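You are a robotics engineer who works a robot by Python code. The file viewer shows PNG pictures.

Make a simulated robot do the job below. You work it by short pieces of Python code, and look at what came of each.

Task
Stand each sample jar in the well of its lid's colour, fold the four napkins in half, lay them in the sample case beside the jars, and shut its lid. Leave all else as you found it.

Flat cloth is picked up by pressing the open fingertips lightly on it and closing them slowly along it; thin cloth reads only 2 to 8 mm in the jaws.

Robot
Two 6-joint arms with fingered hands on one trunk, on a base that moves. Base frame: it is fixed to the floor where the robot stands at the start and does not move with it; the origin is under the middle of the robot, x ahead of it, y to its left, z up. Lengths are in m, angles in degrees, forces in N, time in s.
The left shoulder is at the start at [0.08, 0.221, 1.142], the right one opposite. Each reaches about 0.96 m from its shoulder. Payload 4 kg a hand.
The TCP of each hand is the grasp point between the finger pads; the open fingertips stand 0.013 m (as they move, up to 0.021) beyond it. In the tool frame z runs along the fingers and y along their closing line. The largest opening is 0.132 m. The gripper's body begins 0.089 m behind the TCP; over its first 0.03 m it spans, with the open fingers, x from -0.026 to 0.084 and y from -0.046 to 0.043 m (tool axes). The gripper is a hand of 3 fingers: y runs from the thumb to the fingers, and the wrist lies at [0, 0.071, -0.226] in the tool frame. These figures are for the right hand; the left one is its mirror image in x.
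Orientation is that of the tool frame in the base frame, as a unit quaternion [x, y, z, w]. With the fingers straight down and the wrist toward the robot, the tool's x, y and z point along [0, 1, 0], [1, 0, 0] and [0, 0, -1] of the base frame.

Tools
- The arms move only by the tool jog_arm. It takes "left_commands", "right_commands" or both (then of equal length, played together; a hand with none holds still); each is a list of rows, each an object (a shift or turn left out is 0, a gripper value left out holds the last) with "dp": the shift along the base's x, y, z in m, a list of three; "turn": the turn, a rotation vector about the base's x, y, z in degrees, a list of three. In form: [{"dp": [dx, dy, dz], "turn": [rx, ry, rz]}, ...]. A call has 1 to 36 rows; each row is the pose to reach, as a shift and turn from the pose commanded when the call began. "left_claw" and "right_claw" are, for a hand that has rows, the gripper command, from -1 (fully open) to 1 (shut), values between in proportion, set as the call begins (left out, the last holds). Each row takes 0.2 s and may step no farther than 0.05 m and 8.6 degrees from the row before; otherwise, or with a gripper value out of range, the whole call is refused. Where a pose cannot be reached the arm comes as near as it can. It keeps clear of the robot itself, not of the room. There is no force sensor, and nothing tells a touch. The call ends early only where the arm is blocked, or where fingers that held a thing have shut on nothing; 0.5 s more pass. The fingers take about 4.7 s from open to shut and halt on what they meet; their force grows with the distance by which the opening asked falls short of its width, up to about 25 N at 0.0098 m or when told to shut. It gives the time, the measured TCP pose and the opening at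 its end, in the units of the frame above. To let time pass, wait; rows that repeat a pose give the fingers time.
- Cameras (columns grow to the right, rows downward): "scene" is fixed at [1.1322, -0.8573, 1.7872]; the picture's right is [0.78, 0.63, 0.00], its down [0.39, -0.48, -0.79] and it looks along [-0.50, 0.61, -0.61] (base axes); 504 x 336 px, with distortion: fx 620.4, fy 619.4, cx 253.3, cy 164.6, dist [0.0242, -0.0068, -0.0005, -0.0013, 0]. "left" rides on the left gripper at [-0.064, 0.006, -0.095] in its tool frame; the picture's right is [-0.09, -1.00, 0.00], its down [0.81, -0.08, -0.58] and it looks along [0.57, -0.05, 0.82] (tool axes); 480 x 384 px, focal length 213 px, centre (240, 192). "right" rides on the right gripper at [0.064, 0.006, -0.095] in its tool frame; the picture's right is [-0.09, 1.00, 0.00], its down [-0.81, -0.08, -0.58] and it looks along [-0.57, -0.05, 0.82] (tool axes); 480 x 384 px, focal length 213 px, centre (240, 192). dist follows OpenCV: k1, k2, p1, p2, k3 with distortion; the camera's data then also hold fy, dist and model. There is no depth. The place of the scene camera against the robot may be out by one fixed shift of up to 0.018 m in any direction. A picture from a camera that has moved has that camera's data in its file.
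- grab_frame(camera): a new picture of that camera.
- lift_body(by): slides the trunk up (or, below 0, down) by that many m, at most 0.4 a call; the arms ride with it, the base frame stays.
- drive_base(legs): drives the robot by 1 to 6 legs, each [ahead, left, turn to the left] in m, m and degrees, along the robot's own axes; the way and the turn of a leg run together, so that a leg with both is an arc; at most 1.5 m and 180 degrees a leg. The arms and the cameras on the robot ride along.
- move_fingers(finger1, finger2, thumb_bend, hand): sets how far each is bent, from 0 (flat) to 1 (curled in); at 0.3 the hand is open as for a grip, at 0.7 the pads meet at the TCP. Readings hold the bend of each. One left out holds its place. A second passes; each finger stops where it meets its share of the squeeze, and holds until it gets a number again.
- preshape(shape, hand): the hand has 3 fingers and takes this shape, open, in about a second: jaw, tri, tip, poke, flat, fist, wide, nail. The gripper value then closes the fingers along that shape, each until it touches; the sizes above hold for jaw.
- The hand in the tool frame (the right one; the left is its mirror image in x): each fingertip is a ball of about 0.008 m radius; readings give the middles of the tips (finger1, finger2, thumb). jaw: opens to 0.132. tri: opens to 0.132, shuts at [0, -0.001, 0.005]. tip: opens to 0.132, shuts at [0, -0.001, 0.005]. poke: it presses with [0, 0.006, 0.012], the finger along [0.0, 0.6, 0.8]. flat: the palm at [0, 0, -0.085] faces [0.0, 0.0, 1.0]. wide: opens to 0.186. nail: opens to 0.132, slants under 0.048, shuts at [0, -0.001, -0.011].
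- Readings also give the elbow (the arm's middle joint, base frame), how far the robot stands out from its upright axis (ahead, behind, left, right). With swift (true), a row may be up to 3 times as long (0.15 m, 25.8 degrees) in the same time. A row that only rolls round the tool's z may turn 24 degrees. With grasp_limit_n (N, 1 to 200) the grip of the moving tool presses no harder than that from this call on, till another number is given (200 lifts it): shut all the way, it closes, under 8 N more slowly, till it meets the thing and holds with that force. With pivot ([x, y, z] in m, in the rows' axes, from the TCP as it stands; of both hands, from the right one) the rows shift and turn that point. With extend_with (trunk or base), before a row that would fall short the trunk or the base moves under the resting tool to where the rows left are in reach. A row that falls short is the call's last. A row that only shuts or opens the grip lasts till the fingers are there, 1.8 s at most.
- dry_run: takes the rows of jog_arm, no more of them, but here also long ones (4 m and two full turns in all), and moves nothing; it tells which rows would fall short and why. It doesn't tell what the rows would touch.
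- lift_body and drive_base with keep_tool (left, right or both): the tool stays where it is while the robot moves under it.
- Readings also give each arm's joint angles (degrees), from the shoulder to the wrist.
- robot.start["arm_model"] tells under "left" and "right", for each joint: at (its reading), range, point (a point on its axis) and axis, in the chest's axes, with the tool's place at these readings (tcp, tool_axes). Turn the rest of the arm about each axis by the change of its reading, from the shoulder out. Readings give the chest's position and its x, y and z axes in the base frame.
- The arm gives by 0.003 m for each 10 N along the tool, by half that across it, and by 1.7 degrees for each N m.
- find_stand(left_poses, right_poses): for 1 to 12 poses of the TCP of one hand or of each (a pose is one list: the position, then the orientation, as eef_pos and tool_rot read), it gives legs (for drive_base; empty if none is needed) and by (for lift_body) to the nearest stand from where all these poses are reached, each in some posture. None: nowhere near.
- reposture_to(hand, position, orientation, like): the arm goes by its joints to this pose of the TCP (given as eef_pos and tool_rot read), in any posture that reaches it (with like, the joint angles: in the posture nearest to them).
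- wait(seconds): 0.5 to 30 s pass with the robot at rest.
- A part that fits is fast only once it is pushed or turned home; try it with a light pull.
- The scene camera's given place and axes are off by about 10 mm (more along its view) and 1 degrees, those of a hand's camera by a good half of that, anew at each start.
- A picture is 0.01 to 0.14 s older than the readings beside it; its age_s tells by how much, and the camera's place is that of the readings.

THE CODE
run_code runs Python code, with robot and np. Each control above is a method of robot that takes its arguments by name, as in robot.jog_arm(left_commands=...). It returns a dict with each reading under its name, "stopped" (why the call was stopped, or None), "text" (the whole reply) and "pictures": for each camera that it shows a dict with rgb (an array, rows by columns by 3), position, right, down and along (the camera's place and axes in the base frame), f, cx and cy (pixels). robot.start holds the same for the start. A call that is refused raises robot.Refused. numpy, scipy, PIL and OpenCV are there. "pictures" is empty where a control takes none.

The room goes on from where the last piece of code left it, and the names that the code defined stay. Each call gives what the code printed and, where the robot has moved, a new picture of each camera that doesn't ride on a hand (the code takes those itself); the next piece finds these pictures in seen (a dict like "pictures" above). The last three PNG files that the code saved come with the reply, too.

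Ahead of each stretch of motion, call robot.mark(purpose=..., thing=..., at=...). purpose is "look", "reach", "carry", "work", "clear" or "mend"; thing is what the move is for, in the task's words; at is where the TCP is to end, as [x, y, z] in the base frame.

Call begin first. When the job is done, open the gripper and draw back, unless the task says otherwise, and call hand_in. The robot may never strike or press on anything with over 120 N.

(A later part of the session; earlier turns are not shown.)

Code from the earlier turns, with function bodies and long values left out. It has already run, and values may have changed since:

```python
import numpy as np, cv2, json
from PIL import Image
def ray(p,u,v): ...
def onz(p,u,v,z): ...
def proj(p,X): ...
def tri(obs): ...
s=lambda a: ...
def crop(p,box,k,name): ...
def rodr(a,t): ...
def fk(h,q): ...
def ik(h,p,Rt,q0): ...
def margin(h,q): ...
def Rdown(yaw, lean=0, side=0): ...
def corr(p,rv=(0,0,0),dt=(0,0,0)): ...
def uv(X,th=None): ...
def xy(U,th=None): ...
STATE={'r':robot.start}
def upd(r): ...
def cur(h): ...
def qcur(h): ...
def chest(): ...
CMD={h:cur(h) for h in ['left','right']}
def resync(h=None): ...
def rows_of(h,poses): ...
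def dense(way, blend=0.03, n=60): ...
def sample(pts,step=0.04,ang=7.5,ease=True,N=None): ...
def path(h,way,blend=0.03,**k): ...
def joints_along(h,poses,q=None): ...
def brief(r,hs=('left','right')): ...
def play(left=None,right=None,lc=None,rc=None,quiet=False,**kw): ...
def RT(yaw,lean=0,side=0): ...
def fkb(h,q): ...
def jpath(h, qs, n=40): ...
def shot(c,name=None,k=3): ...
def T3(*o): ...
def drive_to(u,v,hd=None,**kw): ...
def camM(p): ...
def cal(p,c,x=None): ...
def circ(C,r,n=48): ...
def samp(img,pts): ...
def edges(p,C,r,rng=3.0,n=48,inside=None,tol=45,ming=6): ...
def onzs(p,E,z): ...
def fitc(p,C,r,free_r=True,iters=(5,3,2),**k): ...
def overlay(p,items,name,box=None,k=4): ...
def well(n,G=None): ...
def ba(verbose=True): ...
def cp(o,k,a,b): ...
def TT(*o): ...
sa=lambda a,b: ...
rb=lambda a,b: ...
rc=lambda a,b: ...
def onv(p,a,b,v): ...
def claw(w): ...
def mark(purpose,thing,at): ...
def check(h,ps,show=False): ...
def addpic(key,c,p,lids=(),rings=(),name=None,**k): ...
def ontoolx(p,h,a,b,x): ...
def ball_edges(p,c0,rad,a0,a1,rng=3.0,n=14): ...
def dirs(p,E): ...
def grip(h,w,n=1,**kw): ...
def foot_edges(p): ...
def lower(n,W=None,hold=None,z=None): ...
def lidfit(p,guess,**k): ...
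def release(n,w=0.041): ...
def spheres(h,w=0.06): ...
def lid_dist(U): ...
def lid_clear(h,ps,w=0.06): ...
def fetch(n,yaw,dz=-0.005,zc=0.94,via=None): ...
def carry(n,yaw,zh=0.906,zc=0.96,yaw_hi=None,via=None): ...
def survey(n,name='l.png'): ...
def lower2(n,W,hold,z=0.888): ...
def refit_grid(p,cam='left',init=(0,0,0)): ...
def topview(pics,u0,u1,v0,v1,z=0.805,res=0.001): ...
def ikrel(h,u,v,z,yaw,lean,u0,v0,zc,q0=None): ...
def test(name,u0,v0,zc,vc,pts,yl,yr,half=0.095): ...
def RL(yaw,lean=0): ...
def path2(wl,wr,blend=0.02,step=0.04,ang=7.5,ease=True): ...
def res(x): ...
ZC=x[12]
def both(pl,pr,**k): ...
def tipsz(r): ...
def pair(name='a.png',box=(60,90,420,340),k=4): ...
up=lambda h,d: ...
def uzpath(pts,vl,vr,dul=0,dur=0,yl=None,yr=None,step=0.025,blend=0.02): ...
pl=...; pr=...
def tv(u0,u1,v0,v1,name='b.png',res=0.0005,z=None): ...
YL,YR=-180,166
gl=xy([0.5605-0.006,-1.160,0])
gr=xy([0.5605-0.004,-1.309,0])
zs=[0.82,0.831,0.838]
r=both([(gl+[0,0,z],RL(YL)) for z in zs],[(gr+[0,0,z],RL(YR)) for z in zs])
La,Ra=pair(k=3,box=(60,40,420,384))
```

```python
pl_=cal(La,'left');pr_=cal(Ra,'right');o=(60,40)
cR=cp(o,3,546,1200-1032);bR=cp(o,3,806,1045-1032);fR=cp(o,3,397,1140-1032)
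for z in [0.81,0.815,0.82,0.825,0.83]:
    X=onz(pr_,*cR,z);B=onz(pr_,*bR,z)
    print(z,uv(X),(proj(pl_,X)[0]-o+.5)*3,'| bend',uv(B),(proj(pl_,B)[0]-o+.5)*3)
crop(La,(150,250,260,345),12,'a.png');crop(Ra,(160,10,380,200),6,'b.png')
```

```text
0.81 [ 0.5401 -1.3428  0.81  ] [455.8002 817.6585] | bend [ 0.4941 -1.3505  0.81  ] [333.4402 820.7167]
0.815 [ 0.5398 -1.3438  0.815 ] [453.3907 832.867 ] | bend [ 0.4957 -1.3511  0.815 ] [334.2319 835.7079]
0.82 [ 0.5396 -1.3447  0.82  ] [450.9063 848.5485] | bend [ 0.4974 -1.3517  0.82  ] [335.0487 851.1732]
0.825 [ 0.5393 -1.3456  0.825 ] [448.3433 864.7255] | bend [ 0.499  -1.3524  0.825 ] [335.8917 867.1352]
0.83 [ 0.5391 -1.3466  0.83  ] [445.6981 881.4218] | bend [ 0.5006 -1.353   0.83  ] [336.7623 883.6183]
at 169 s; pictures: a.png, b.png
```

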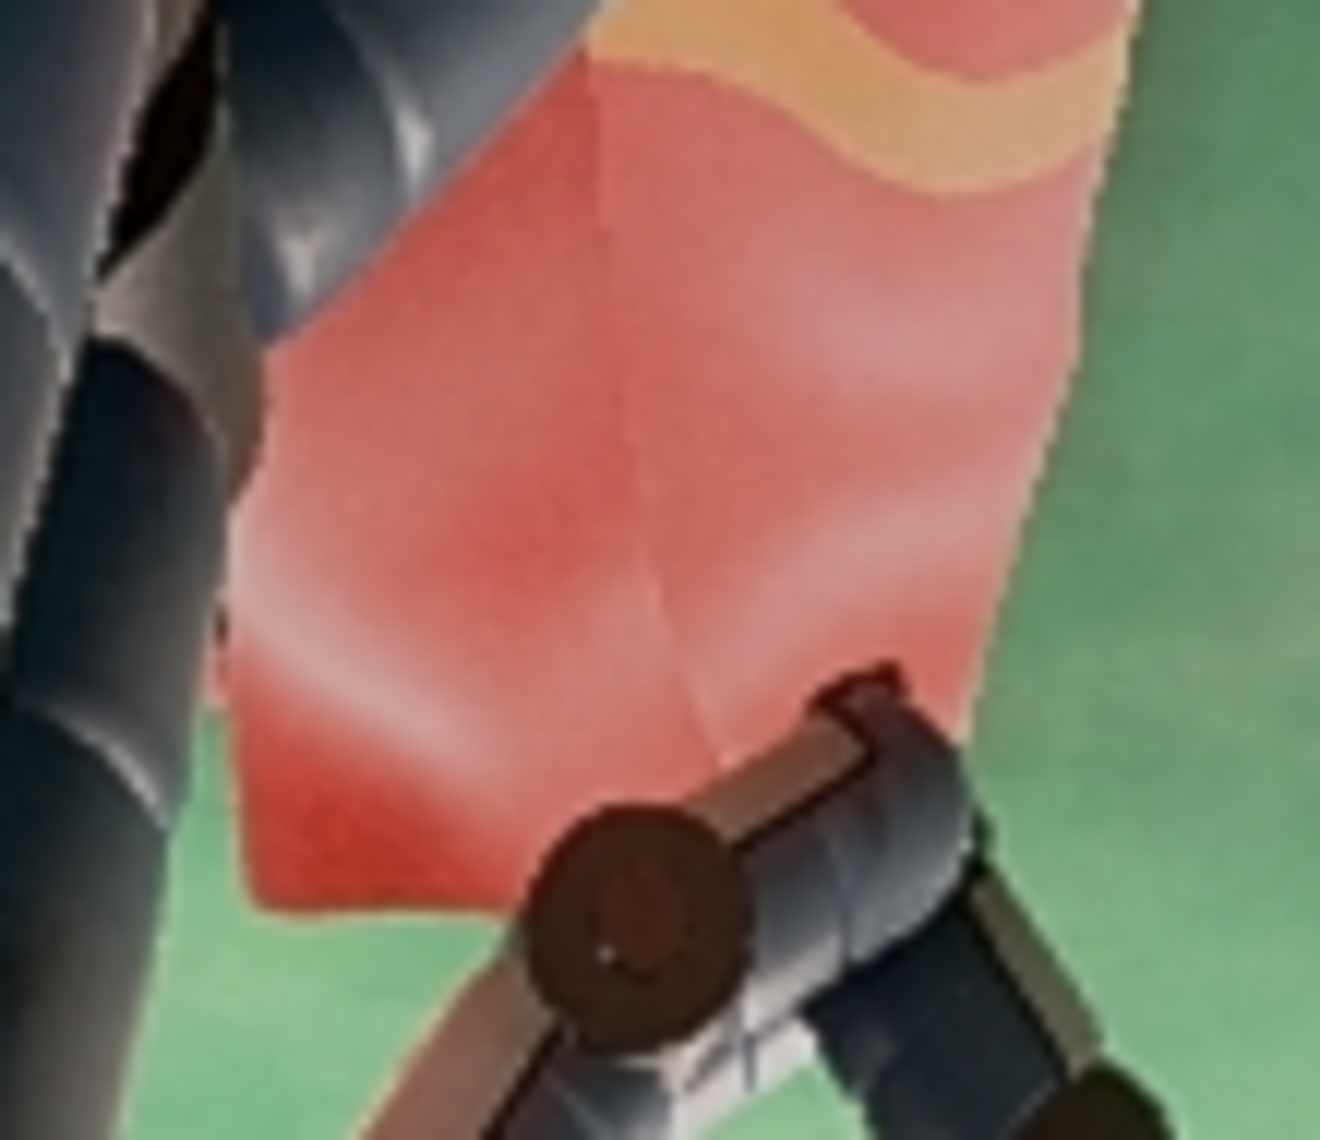

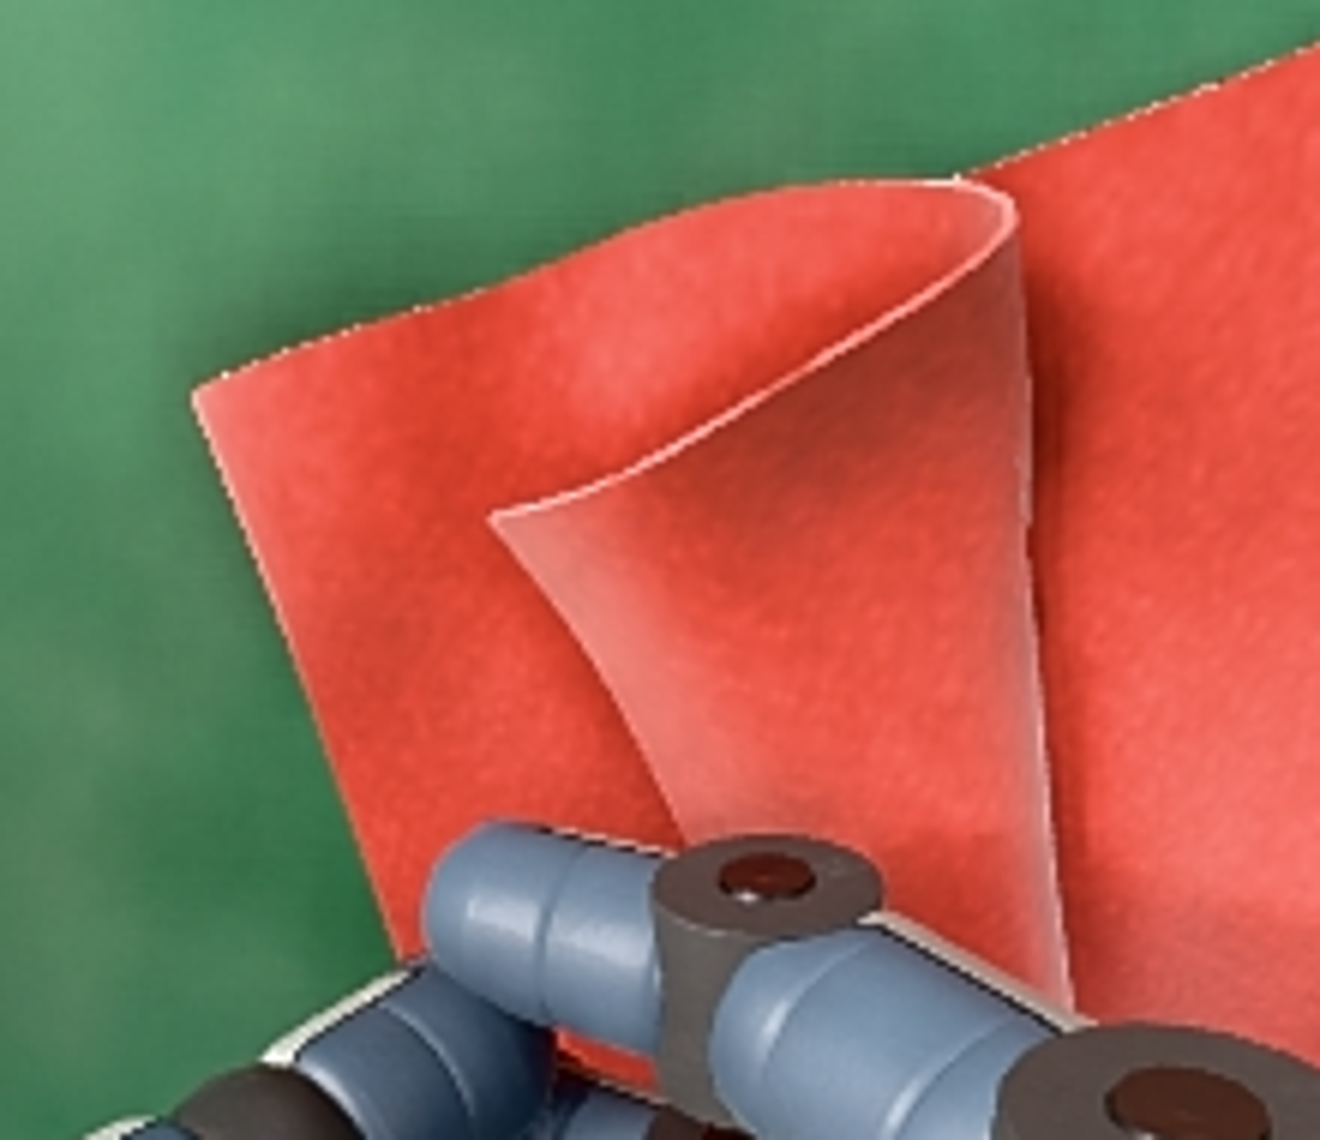

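```python
TIP=np.array([0,-0.044,0.004])
def thumb(u,v,z,yaw,lean=-12):
    Rm=RL(yaw,lean);return (xy([u,v,z])-Rm@TIP,Rm)
pl,pr=path2([thumb(0.545,-1.15,0.85,YL),thumb(0.533,-1.148,0.832,YL)],[thumb(0.565,-1.325,0.85,YR),thumb(0.560,-1.332,0.832,YR)],step=0.006,ang=2,blend=0.008)
pl+=[thumb(0.533,-1.148,z,YL) for z in (0.82,0.812,0.809)];pr+=[thumb(0.559,-1.332,z,YR) for z in (0.821,0.815,0.8125)]
pl+=[thumb(u,-1.148,0.809,YL) for u in (0.530,0.523,0.515,0.508,0.505,0.505)]
pr+=[thumb(u,-1.332,z,YR) for u,z in ((0.556,0.8125),(0.549,0.8125),(0.541,0.8125),(0.532,0.813),(0.522,0.815),(0.512,0.818))]
check('left',pl);check('right',pr)
mark('mend','red napkin',pr[-1][0])
r=both(pl,pr,lc=claw(0.07),rc=claw(0.07));tipsz(r)
La,Ra=pair(k=3,box=(40,20,440,350))
```

```text
left rows 24 ik err 0.0000 margin 24 last q [ -35.   17.    0.   84.  -16.  -77. -145.] elbow zmin 1.034
right rows 24 ik err 0.0000 margin 6 last q [  -1.    5.    0.  101.  -10.  -79. -166.] elbow zmin 1.011
t 173.9 stopped None base [0.3252, -1.0448, 19.9] chest [0.33, -1.045, 1.3819]
  left uv [ 0.4648 -1.148   0.823 ] w 0.0682 q [-35.0, 16.4, 0.0, 84.4, -16.2, -76.8, -145.1] err [0.0018 0.0007 0.0009] 0.7
  right uv [ 0.4707 -1.3211  0.8305] w 0.0698 q [-0.9, 4.5, 0.0, 101.2, -9.7, -78.7, -165.7] err [-0.0004  0.0001 -0.0003] 0.4
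   left cmd z 0.8221 meas z 0.8230 w 0.0682 bend [0.49, 0.49, 0.5] tips [[-0.0123, 0.0429, 0.0058], [0.0119, 0.0434, 0.0045], [0.0002, -0.0432, 0.0044]]
   right cmd z 0.8308 meas z 0.8305 w 0.0698 bend [0.49, 0.49, 0.49] tips [[0.013, 0.0426, 0.0052], [-0.0117, 0.0438, 0.0065], [-0.0002, -0.0437, 0.0037]]
at 174 s; pictures: scene, a.png
```

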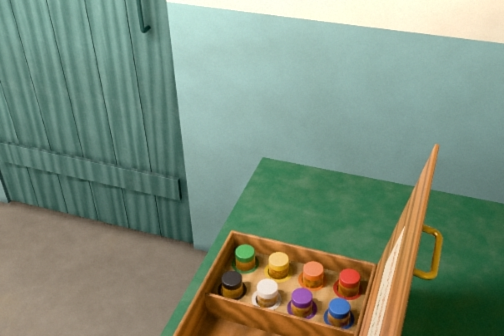

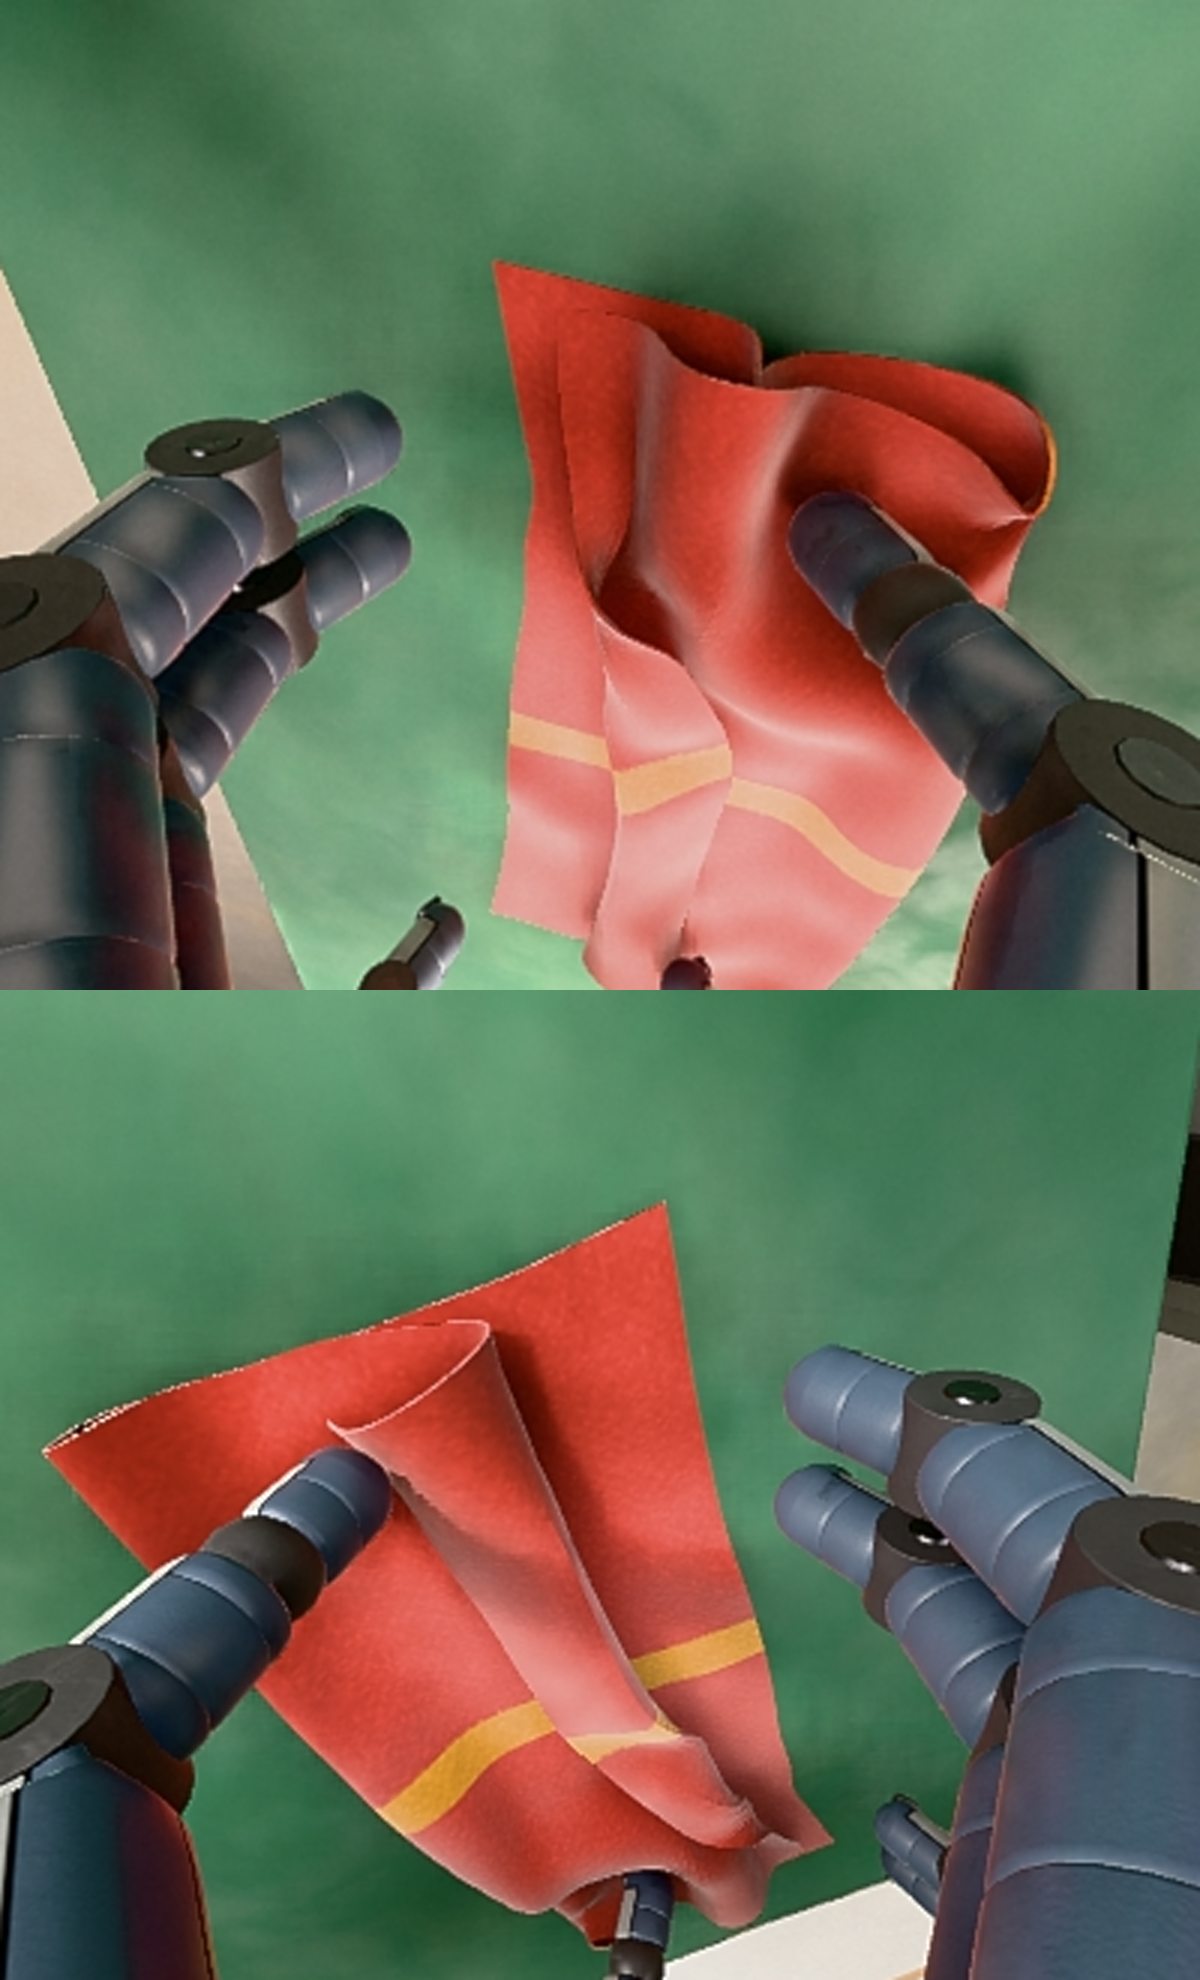

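```python
pr=[thumb(u,-1.330,z,YR) for u,z in ((0.505,0.817),(0.496,0.816),(0.487,0.816),(0.478,0.816),(0.469,0.816),(0.460,0.816),(0.451,0.815),(0.442,0.814),(0.433,0.814),(0.425,0.814))]
pl=[thumb(u,-1.148,0.809,YL) for u in (0.507,0.511,0.515,0.519,0.523,0.527,0.531,0.535,0.538,0.539)]
check('left',pl);check('right',pr)
mark('mend','red napkin',pr[-1][0])
r=both(pl,pr);tipsz(r)
La,Ra=pair(k=3,box=(40,20,440,350))
```

```text
left rows 10 ik err 0.0000 margin 25 last q [ -33.   21.    0.   77.  -15.  -74. -147.] elbow zmin 1.035
right rows 10 ik err 0.0000 margin 6 last q [  -2.   -8.    0.  114.  -10.  -79. -165.] elbow zmin 1.005
t 176.5 stopped None base [0.3252, -1.0448, 19.9] chest [0.3286, -1.0454, 1.3819]
  left uv [ 0.4955 -1.148   0.8234] w 0.0698 q [-32.9, 20.8, 0.0, 77.9, -15.3, -74.6, -146.7] err [-0.0012 -0.0004  0.0013] 0.4
  right uv [ 0.384  -1.3196  0.8271] w 0.0698 q [-1.5, -8.6, 0.0, 114.4, -10.0, -79.1, -165.1] err [ 0.     -0.0002  0.0003] 0.4
   left cmd z 0.8221 meas z 0.8234 w 0.0698 bend [0.49, 0.49, 0.48] tips [[-0.0123, 0.0429, 0.0058], [0.0119, 0.0434, 0.0045], [-0.0007, -0.0439, 0.0043]]
   right cmd z 0.8268 meas z 0.8271 w 0.0698 bend [0.49, 0.49, 0.49] tips [[0.013, 0.0426, 0.0052], [-0.0117, 0.0438, 0.0065], [-0.0002, -0.0437, 0.0037]]
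at 177 s; pictures: scene, a.png
```

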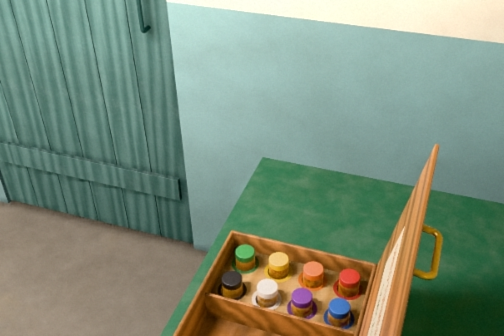

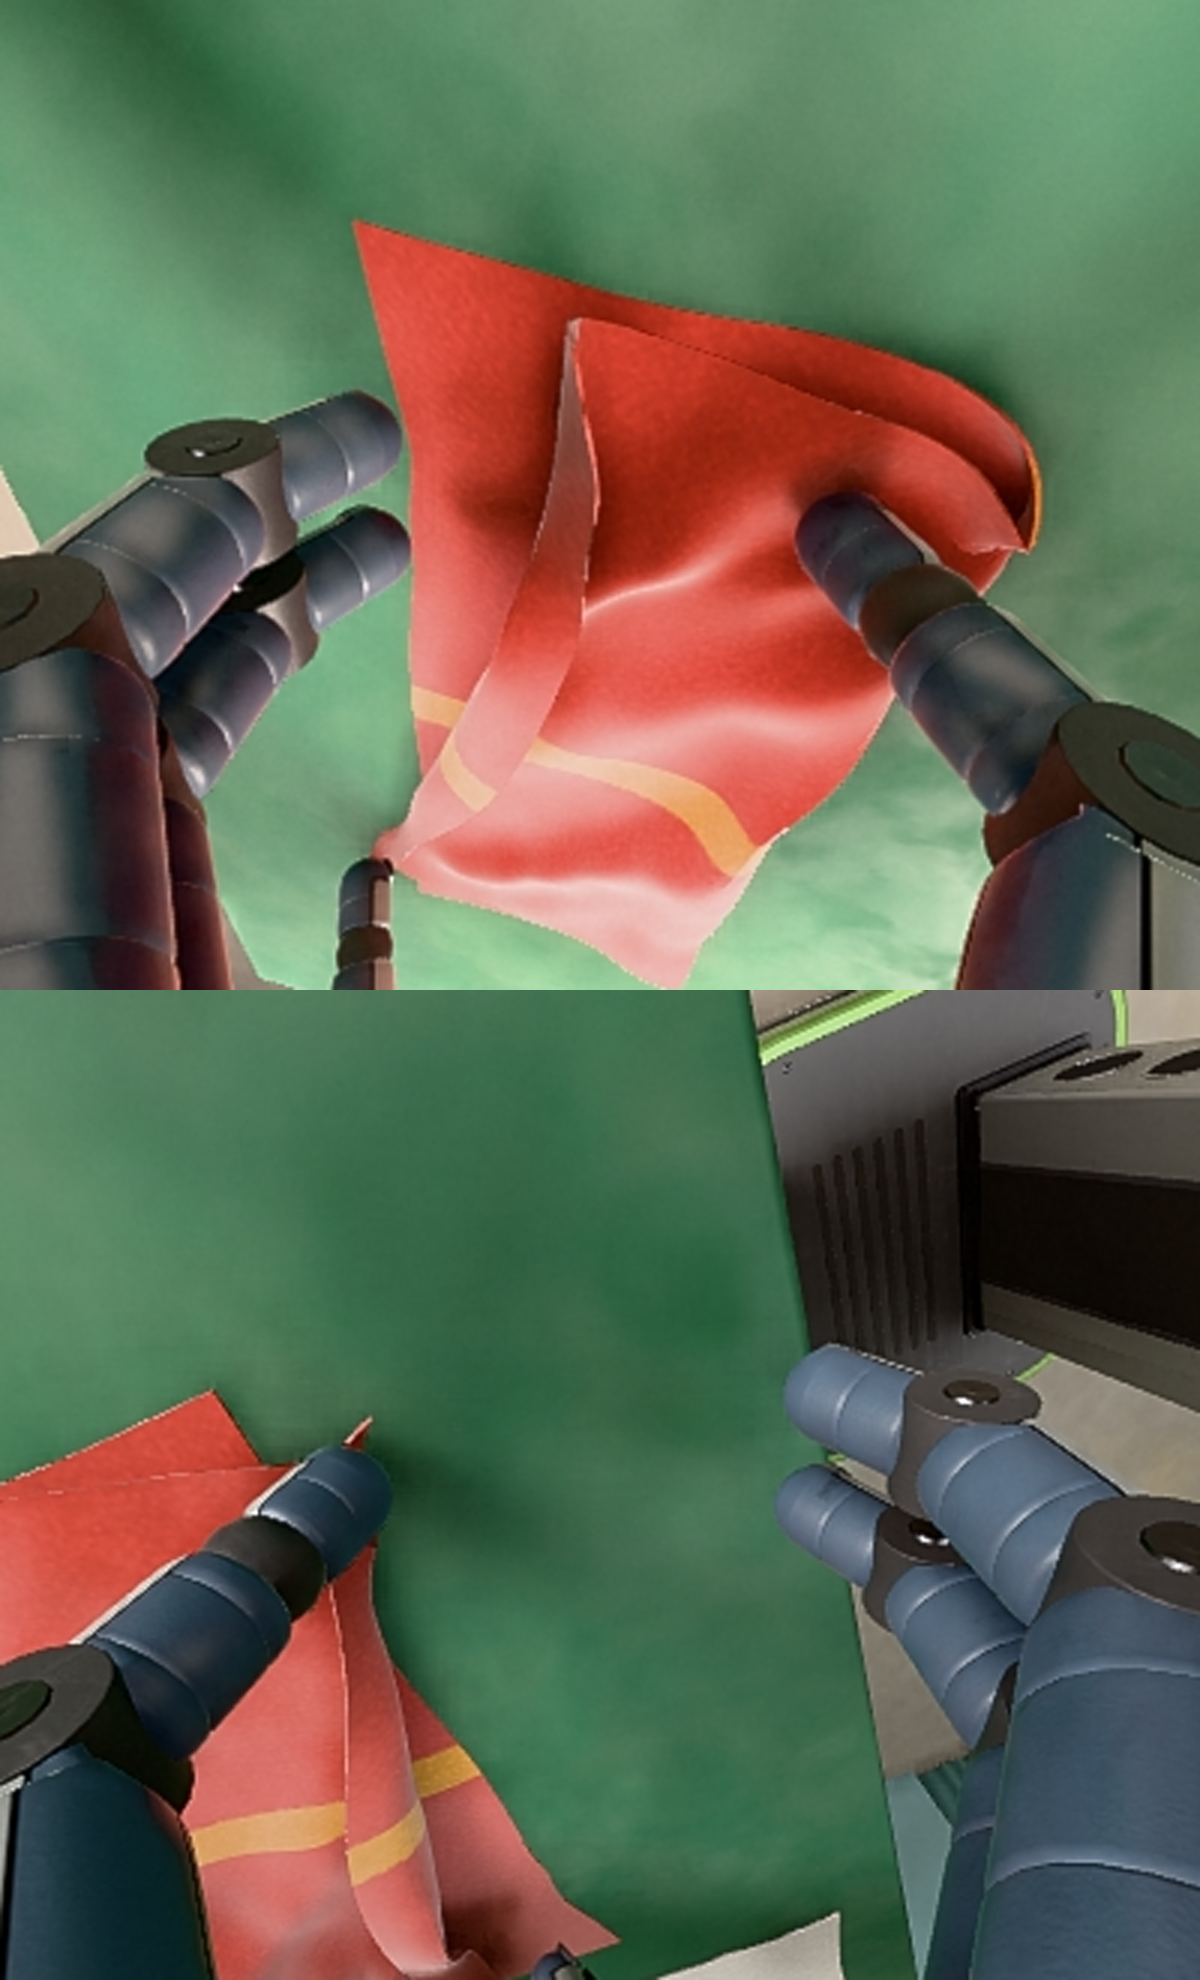

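```python
pl_=cal(La,'left');pr_=cal(Ra,'right');o=(40,20)
print('right corner',TT((pr_,cp(o,3,372,1417-990)),(pl_,cp(o,3,385,862))))
for nm,a in [('Lcorner',(578,320)),('Ledge',(598,490)),('Ledge2',(583,610)),('Lbend',(557,480))]:
    for z in [0.81,0.817,0.824]:
        X=onz(pl_,*cp(o,3,*a),z);print(nm,z,uv(X),(proj(pr_,X)[0]-o+.5)*3)
tv(0.36,0.62,-1.42,-1.05,z=0.808)
crop(La,(120,270,220,345),12,'a.png');crop(Ra,(110,240,280,384),8,'c.png')
```

```text
right corner (array([ 0.4202, -1.3382,  0.8031]), array([0.0037, 0.0037]))
Lcorner 0.81 [ 0.4855 -1.1174  0.81  ] [ 513.475  1002.1054]
Lcorner 0.817 [ 0.487  -1.1151  0.817 ] [ 513.7956 1027.7005]
Lcorner 0.824 [ 0.4886 -1.1128  0.824 ] [ 514.1289 1054.313 ]
Ledge 0.81 [ 0.492  -1.1502  0.81  ] [457.3374 976.0869]
Ledge 0.817 [ 0.4931 -1.1458  0.817 ] [ 460.5734 1004.9898]
Ledge 0.824 [ 0.4942 -1.1413  0.824 ] [ 463.9116 1034.8057]
Ledge2 0.81 [ 0.4915 -1.1825  0.81  ] [412.3253 937.7043]
Ledge2 0.817 [ 0.4926 -1.1759  0.817 ] [418.3373 971.1311]
Ledge2 0.824 [ 0.4938 -1.1694  0.824 ] [ 424.4831 1005.3015]
Lbend 0.81 [ 0.4836 -1.1497  0.81  ] [480.3077 967.3809]
Lbend 0.817 [ 0.4852 -1.1453  0.817 ] [482.3597 996.7157]
Lbend 0.824 [ 0.4869 -1.1409  0.824 ] [ 484.4767 1026.9789]
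at 177 s; pictures: b.png, a.png, c.png
```

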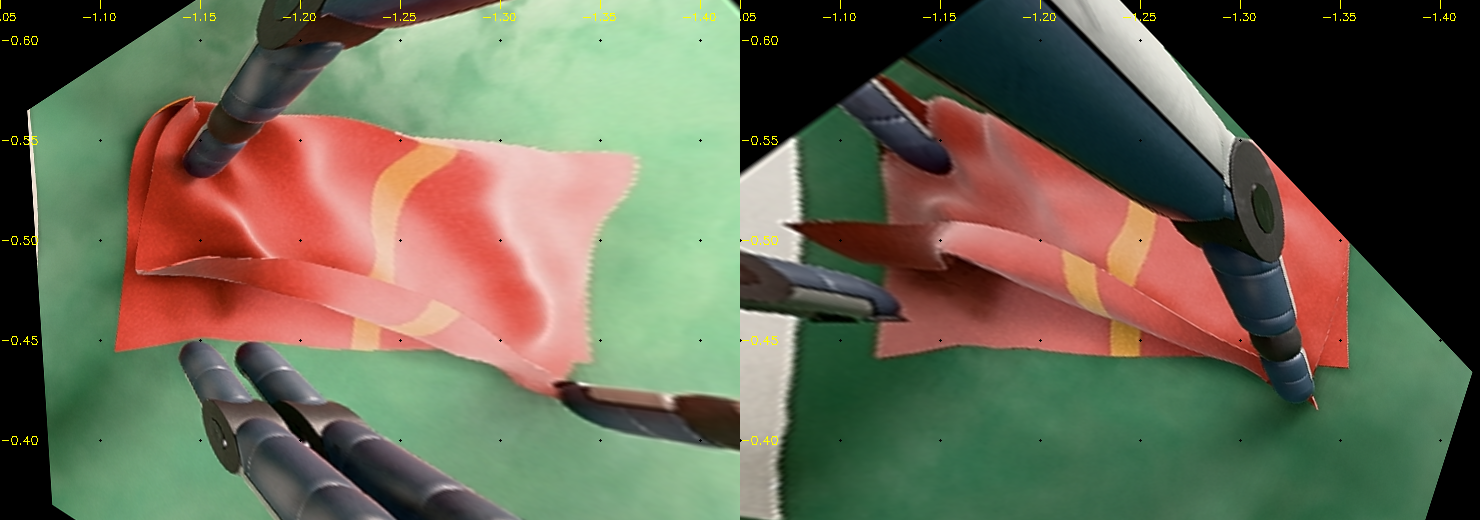

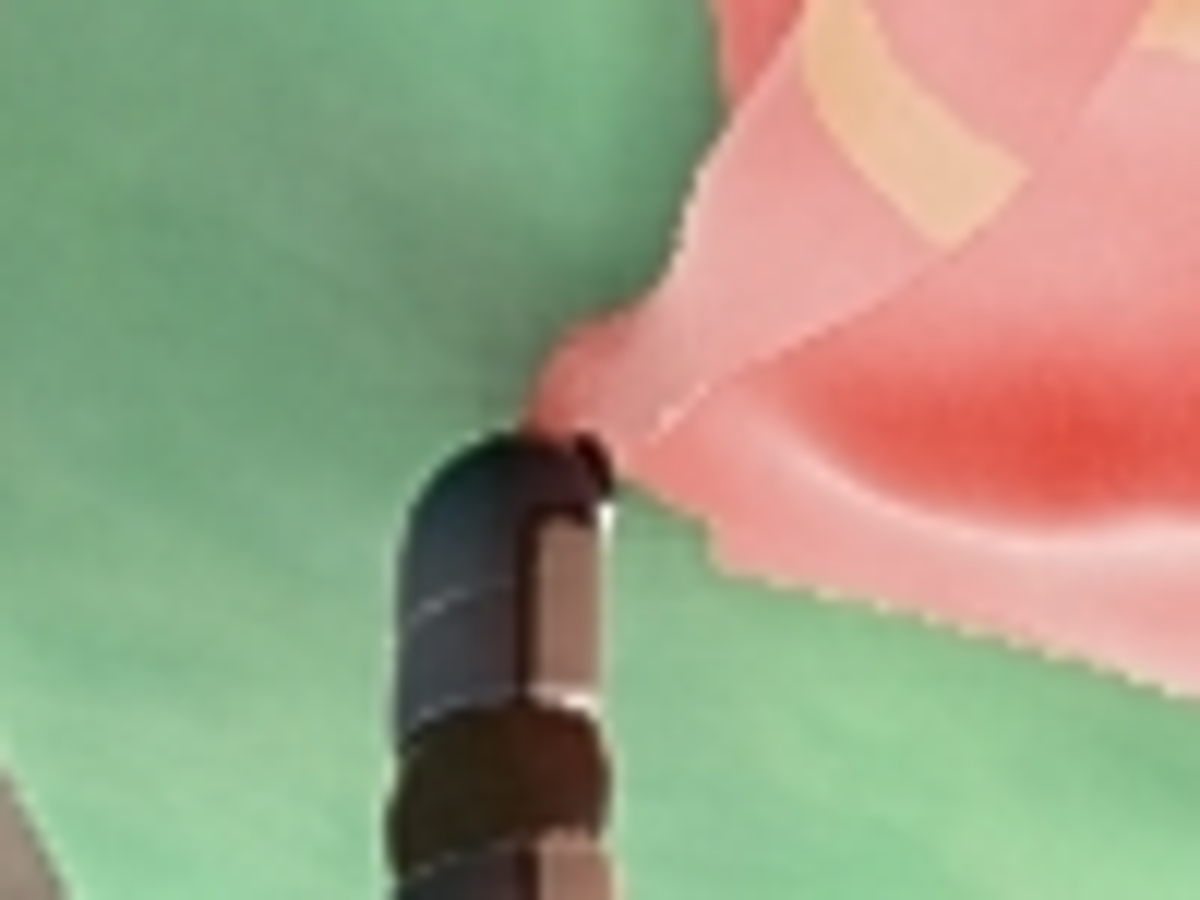

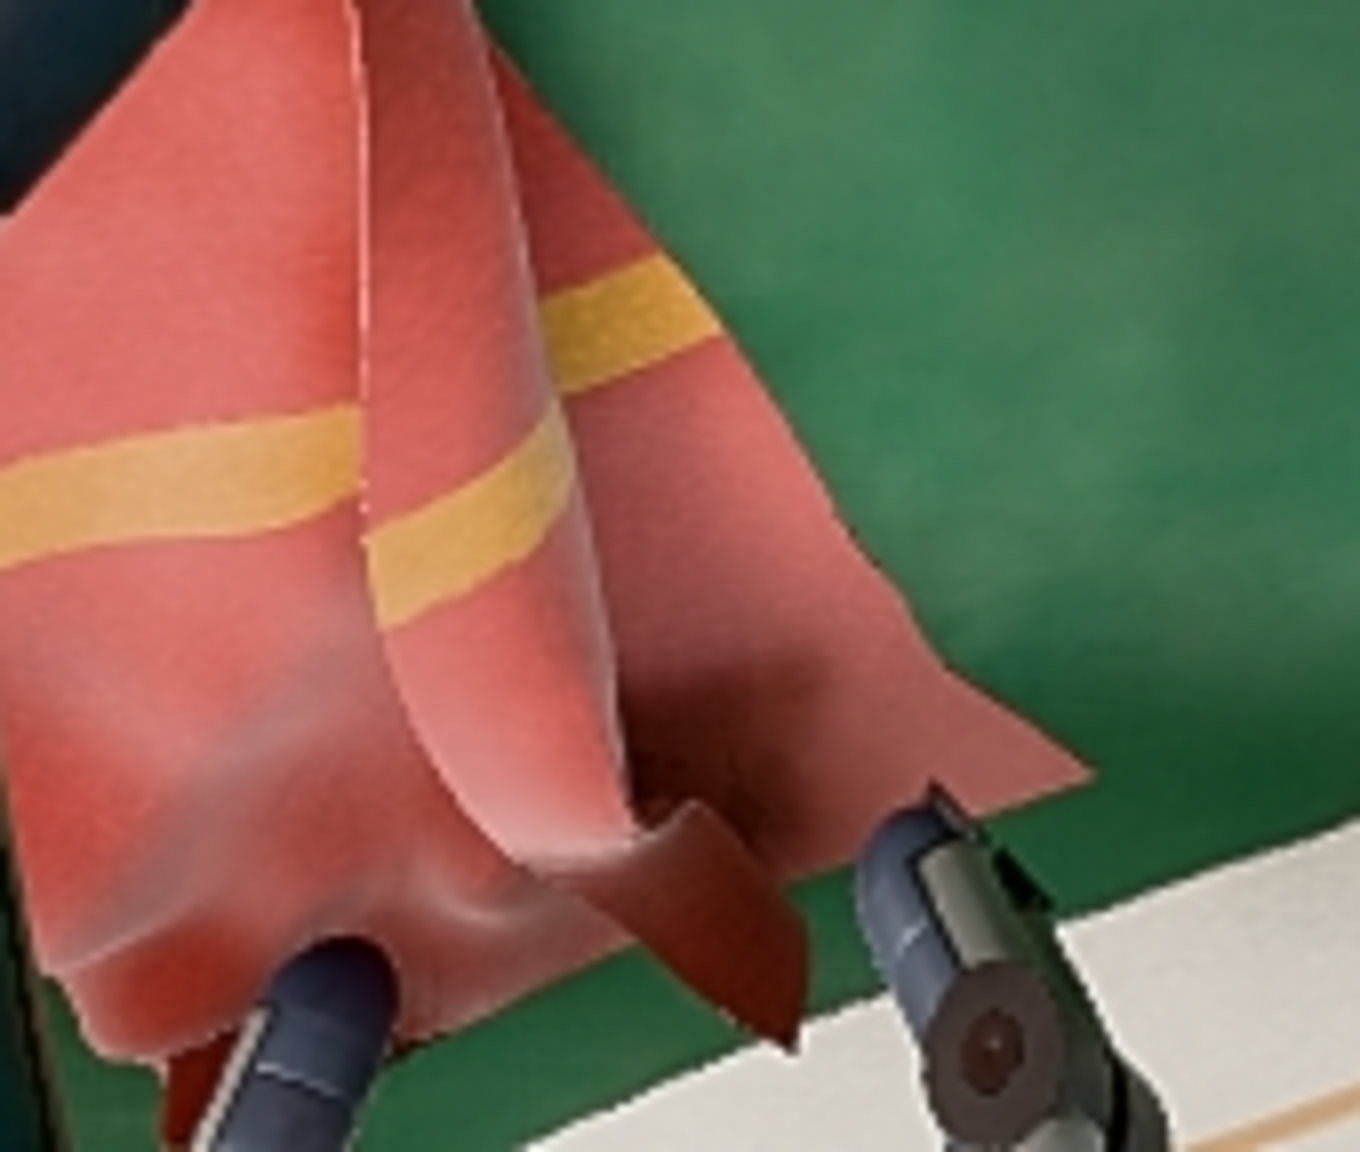

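```python
pl,pr=path2([thumb(0.539,-1.148,0.835,YL),(xy([0.490,-1.138,0.852]),RL(YL))],[thumb(0.432,-1.330,0.832,YR),(xy([0.44,-1.31,0.852]),RL(YR))],step=0.008,ang=2.5,blend=0.008)
check('left',pl);check('right',pr)
mark('mend','red napkin',pl[-1][0])
r=both(pl,pr,lc=claw(0.036),rc=claw(0.036));tipsz(r)
La,Ra=pair(k=3,box=(40,20,440,350));tv(0.36,0.62,-1.42,-1.05,z=0.808)
```

```text
left rows 11 ik err 0.0000 margin 24 last q [ -35.   14.    0.   91.  -22.  -72. -145.] elbow zmin 1.027
right rows 11 ik err 0.0000 margin 6 last q [  -3.   -6.    0.  115.  -12.  -70. -162.] elbow zmin 1.005
t 179.4 stopped None base [0.3252, -1.0448, 19.9] chest [0.3299, -1.045, 1.3819]
  left uv [ 0.4907 -1.1368  0.8515] w 0.0363 q [-35.3, 13.3, 0.0, 91.8, -22.7, -71.9, -144.6] err [ 0.0002  0.0014 -0.0005] 0.1
  right uv [ 0.4404 -1.31    0.8517] w 0.0369 q [-3.4, -6.8, 0.0, 115.4, -12.3, -70.6, -161.8] err [ 0.0004  0.0001 -0.0003] 0.3
   left cmd z 0.8520 meas z 0.8515 w 0.0363 bend [0.59, 0.59, 0.59] tips [[-0.0123, 0.0253, 0.0046], [0.0123, 0.0259, 0.0039], [0.0003, -0.0274, 0.004]]
   right cmd z 0.8520 meas z 0.8517 w 0.0369 bend [0.59, 0.59, 0.59] tips [[0.0125, 0.0257, 0.0049], [-0.012, 0.0258, 0.0053], [-0.0001, -0.0269, 0.004]]
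at 179 s; pictures: scene, a.png, b.png
```

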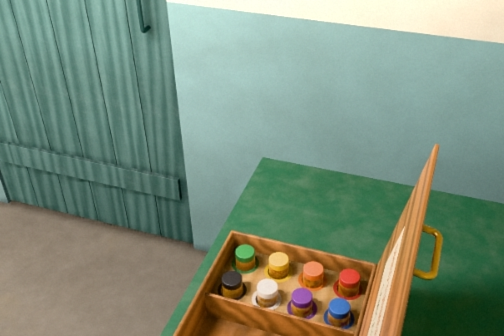

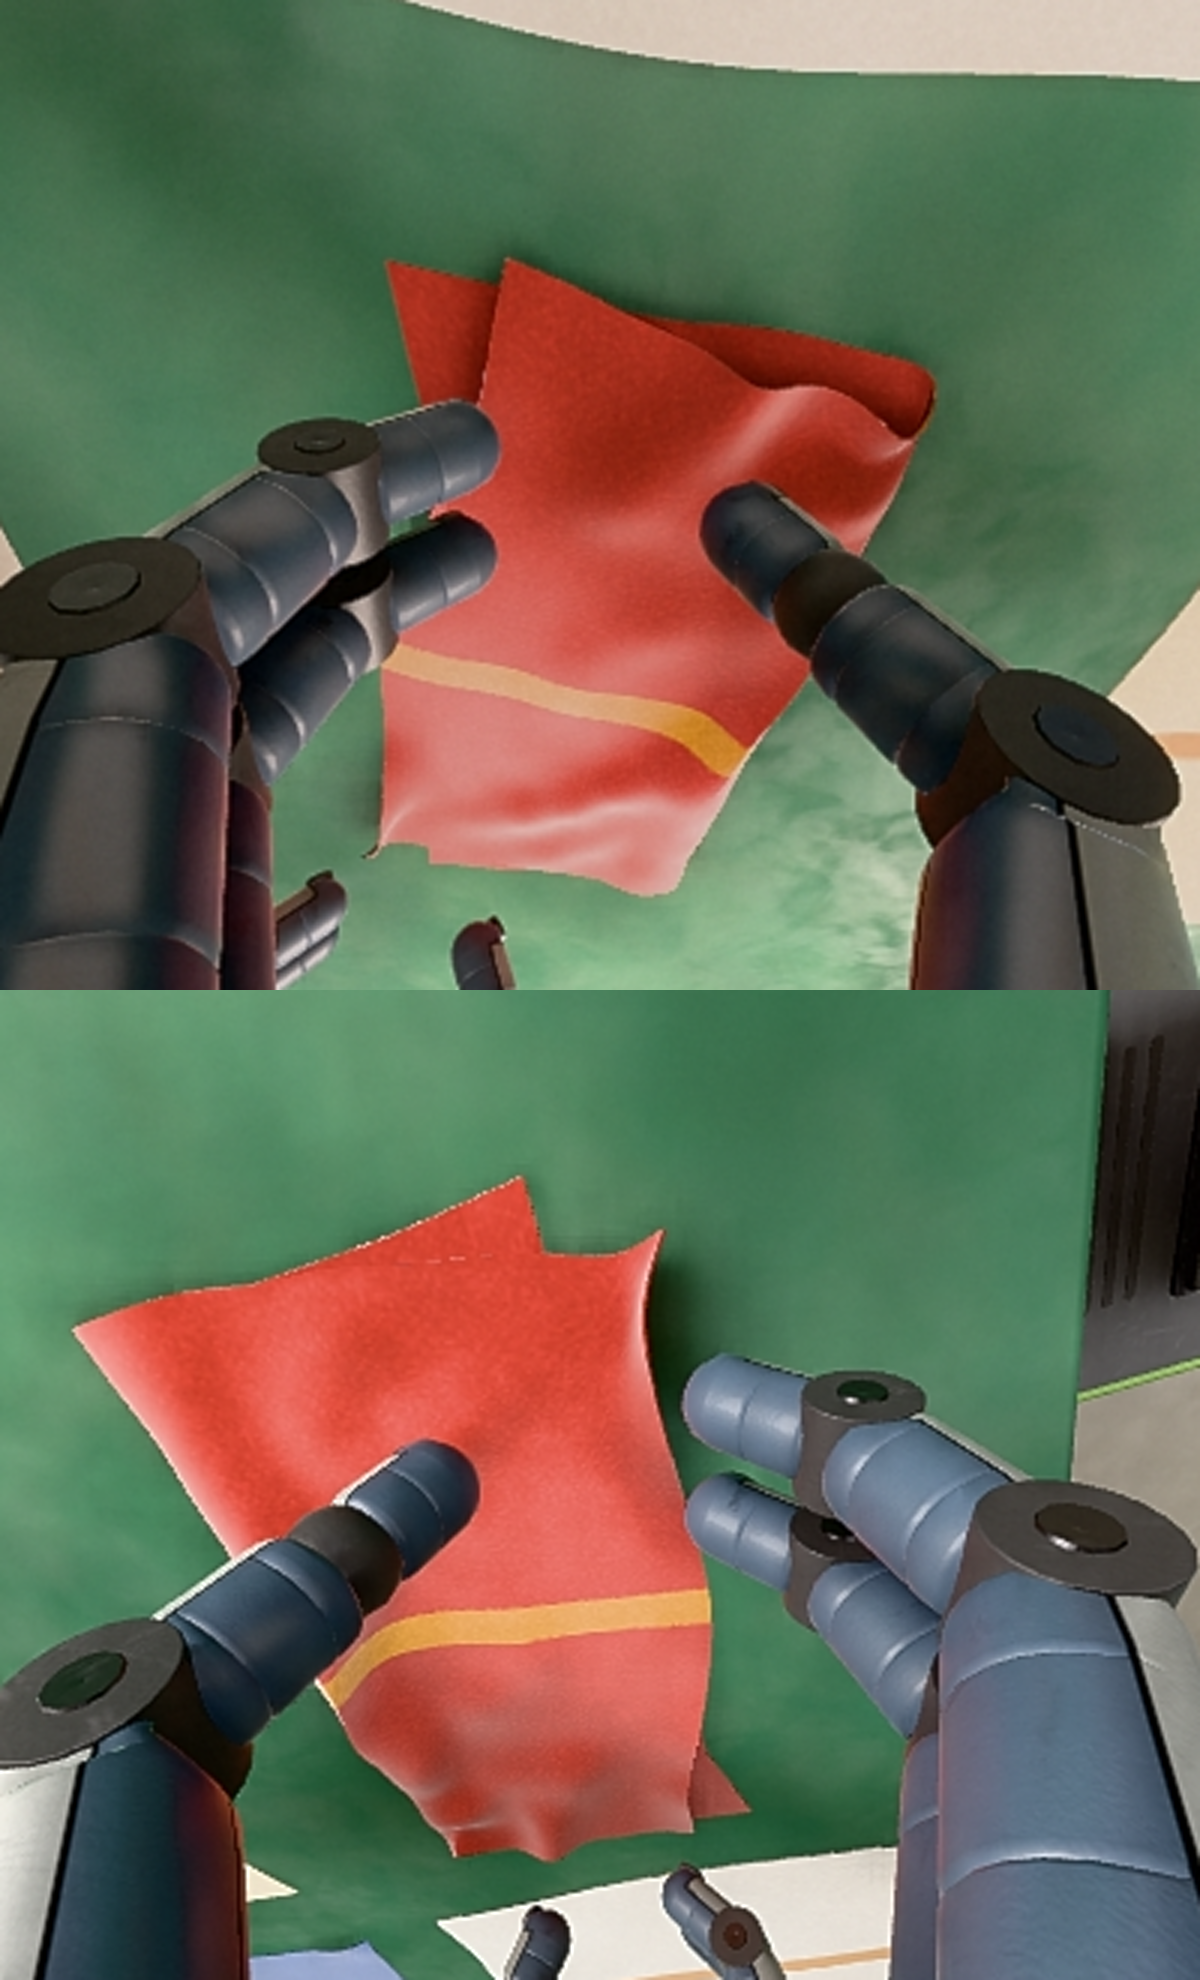

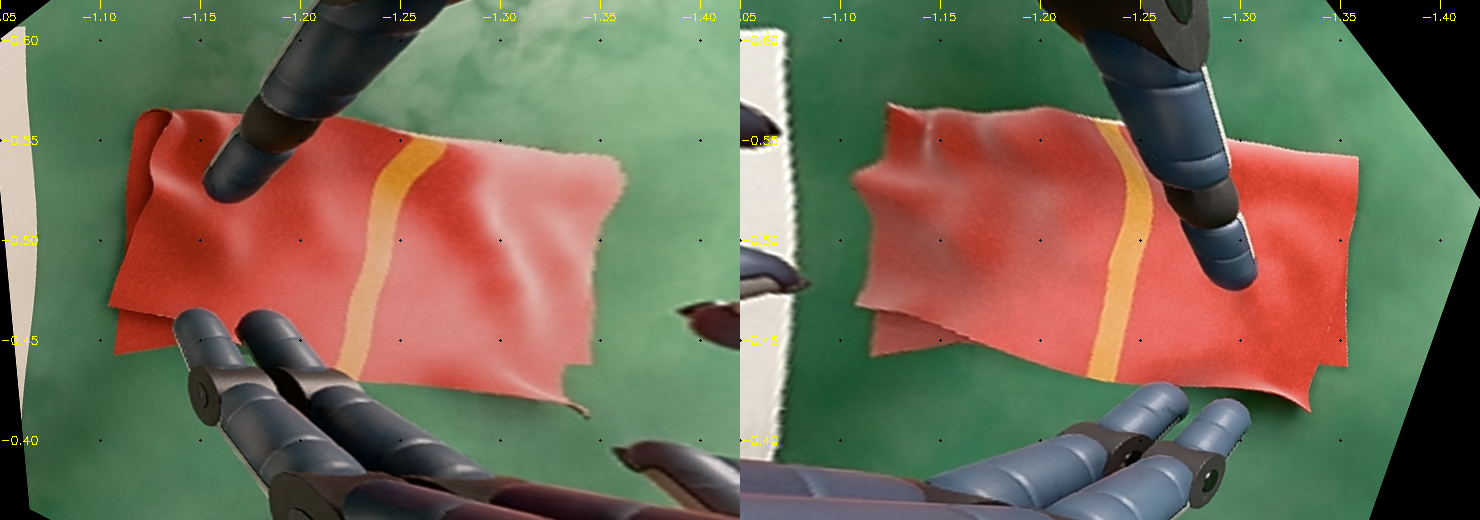

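```python
YL,YR=-178,178
b=uv([*STATE['r']['robot x, y, heading'][:2],0])
pl,pr=path2([(xy([0.475,-1.11,0.90]),RL(YL)),(xy([b[0]+0.47,b[1]+0.085,0.925]),RL(YL))],[(xy([0.437,-1.285,0.90]),RL(170)),(xy([b[0]+0.47,b[1]-0.085,0.925]),RL(YR))],step=0.035)
check('left',pl);check('right',pr)
mark('reach','white napkin',xy([0.485,-0.853,0.812]))
r=both(pl,pr,lc=claw(0.042),rc=claw(0.042))
r=drive_to(0.015,-0.938)
La,Ra=pair(k=3,box=(0,0,480,330));tv(0.32,0.68,-1.12,-0.75)
```

```text
left rows 7 ik err 0.0000 margin 14 last q [ -24.   -0.    0.  121.  -16.  -84. -158.] elbow zmin 1.007
right rows 7 ik err 0.0000 margin 8 last q [ -23.   -1.    0.  122.  -16.  -84. -158.] elbow zmin 1.005
t 181.3 stopped None base [0.3252, -1.0448, 19.9] chest [0.3292, -1.0441, 1.3819]
  left uv [ 0.4284 -1.0074  0.9244] w 0.0418 q [-23.8, -0.6, 0.0, 121.7, -16.0, -83.9, -158.3] err [ 0.0002  0.0012 -0.0006] 0.1
  right uv [ 0.4278 -1.1774  0.9253] w 0.0425 q [-23.5, -0.9, 0.0, 122.2, -16.8, -84.6, -157.7] err [-0.0003  0.0009  0.0003] 0.3
leg [0.05793961467572609, 0.15515757433327793, -0.5349937739747439]
t 183.6 stopped None base [0.3292, -0.882, 19.7] chest [0.3299, -0.8814, 1.3819]
  left uv [ 0.4838 -0.8572  0.9248] w 0.0418 q [-23.9, -0.6, 0.0, 121.8, -16.1, -84.0, -158.3] err [0. 0. 0.] 0.0
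  right uv [ 0.4822 -1.0273  0.9253] w 0.0425 q [-23.5, -1.0, 0.0, 122.3, -16.7, -84.5, -157.7] err [0. 0. 0.] 0.0
base uv [ 0.0159 -0.9413  0.    ] [[0.9418, 0.3361, -0.0014], [-0.3361, 0.9418, 0.0006], [0.0015, -0.0001, 1.0]]
at 184 s; pictures: scene, a.png, b.png
```

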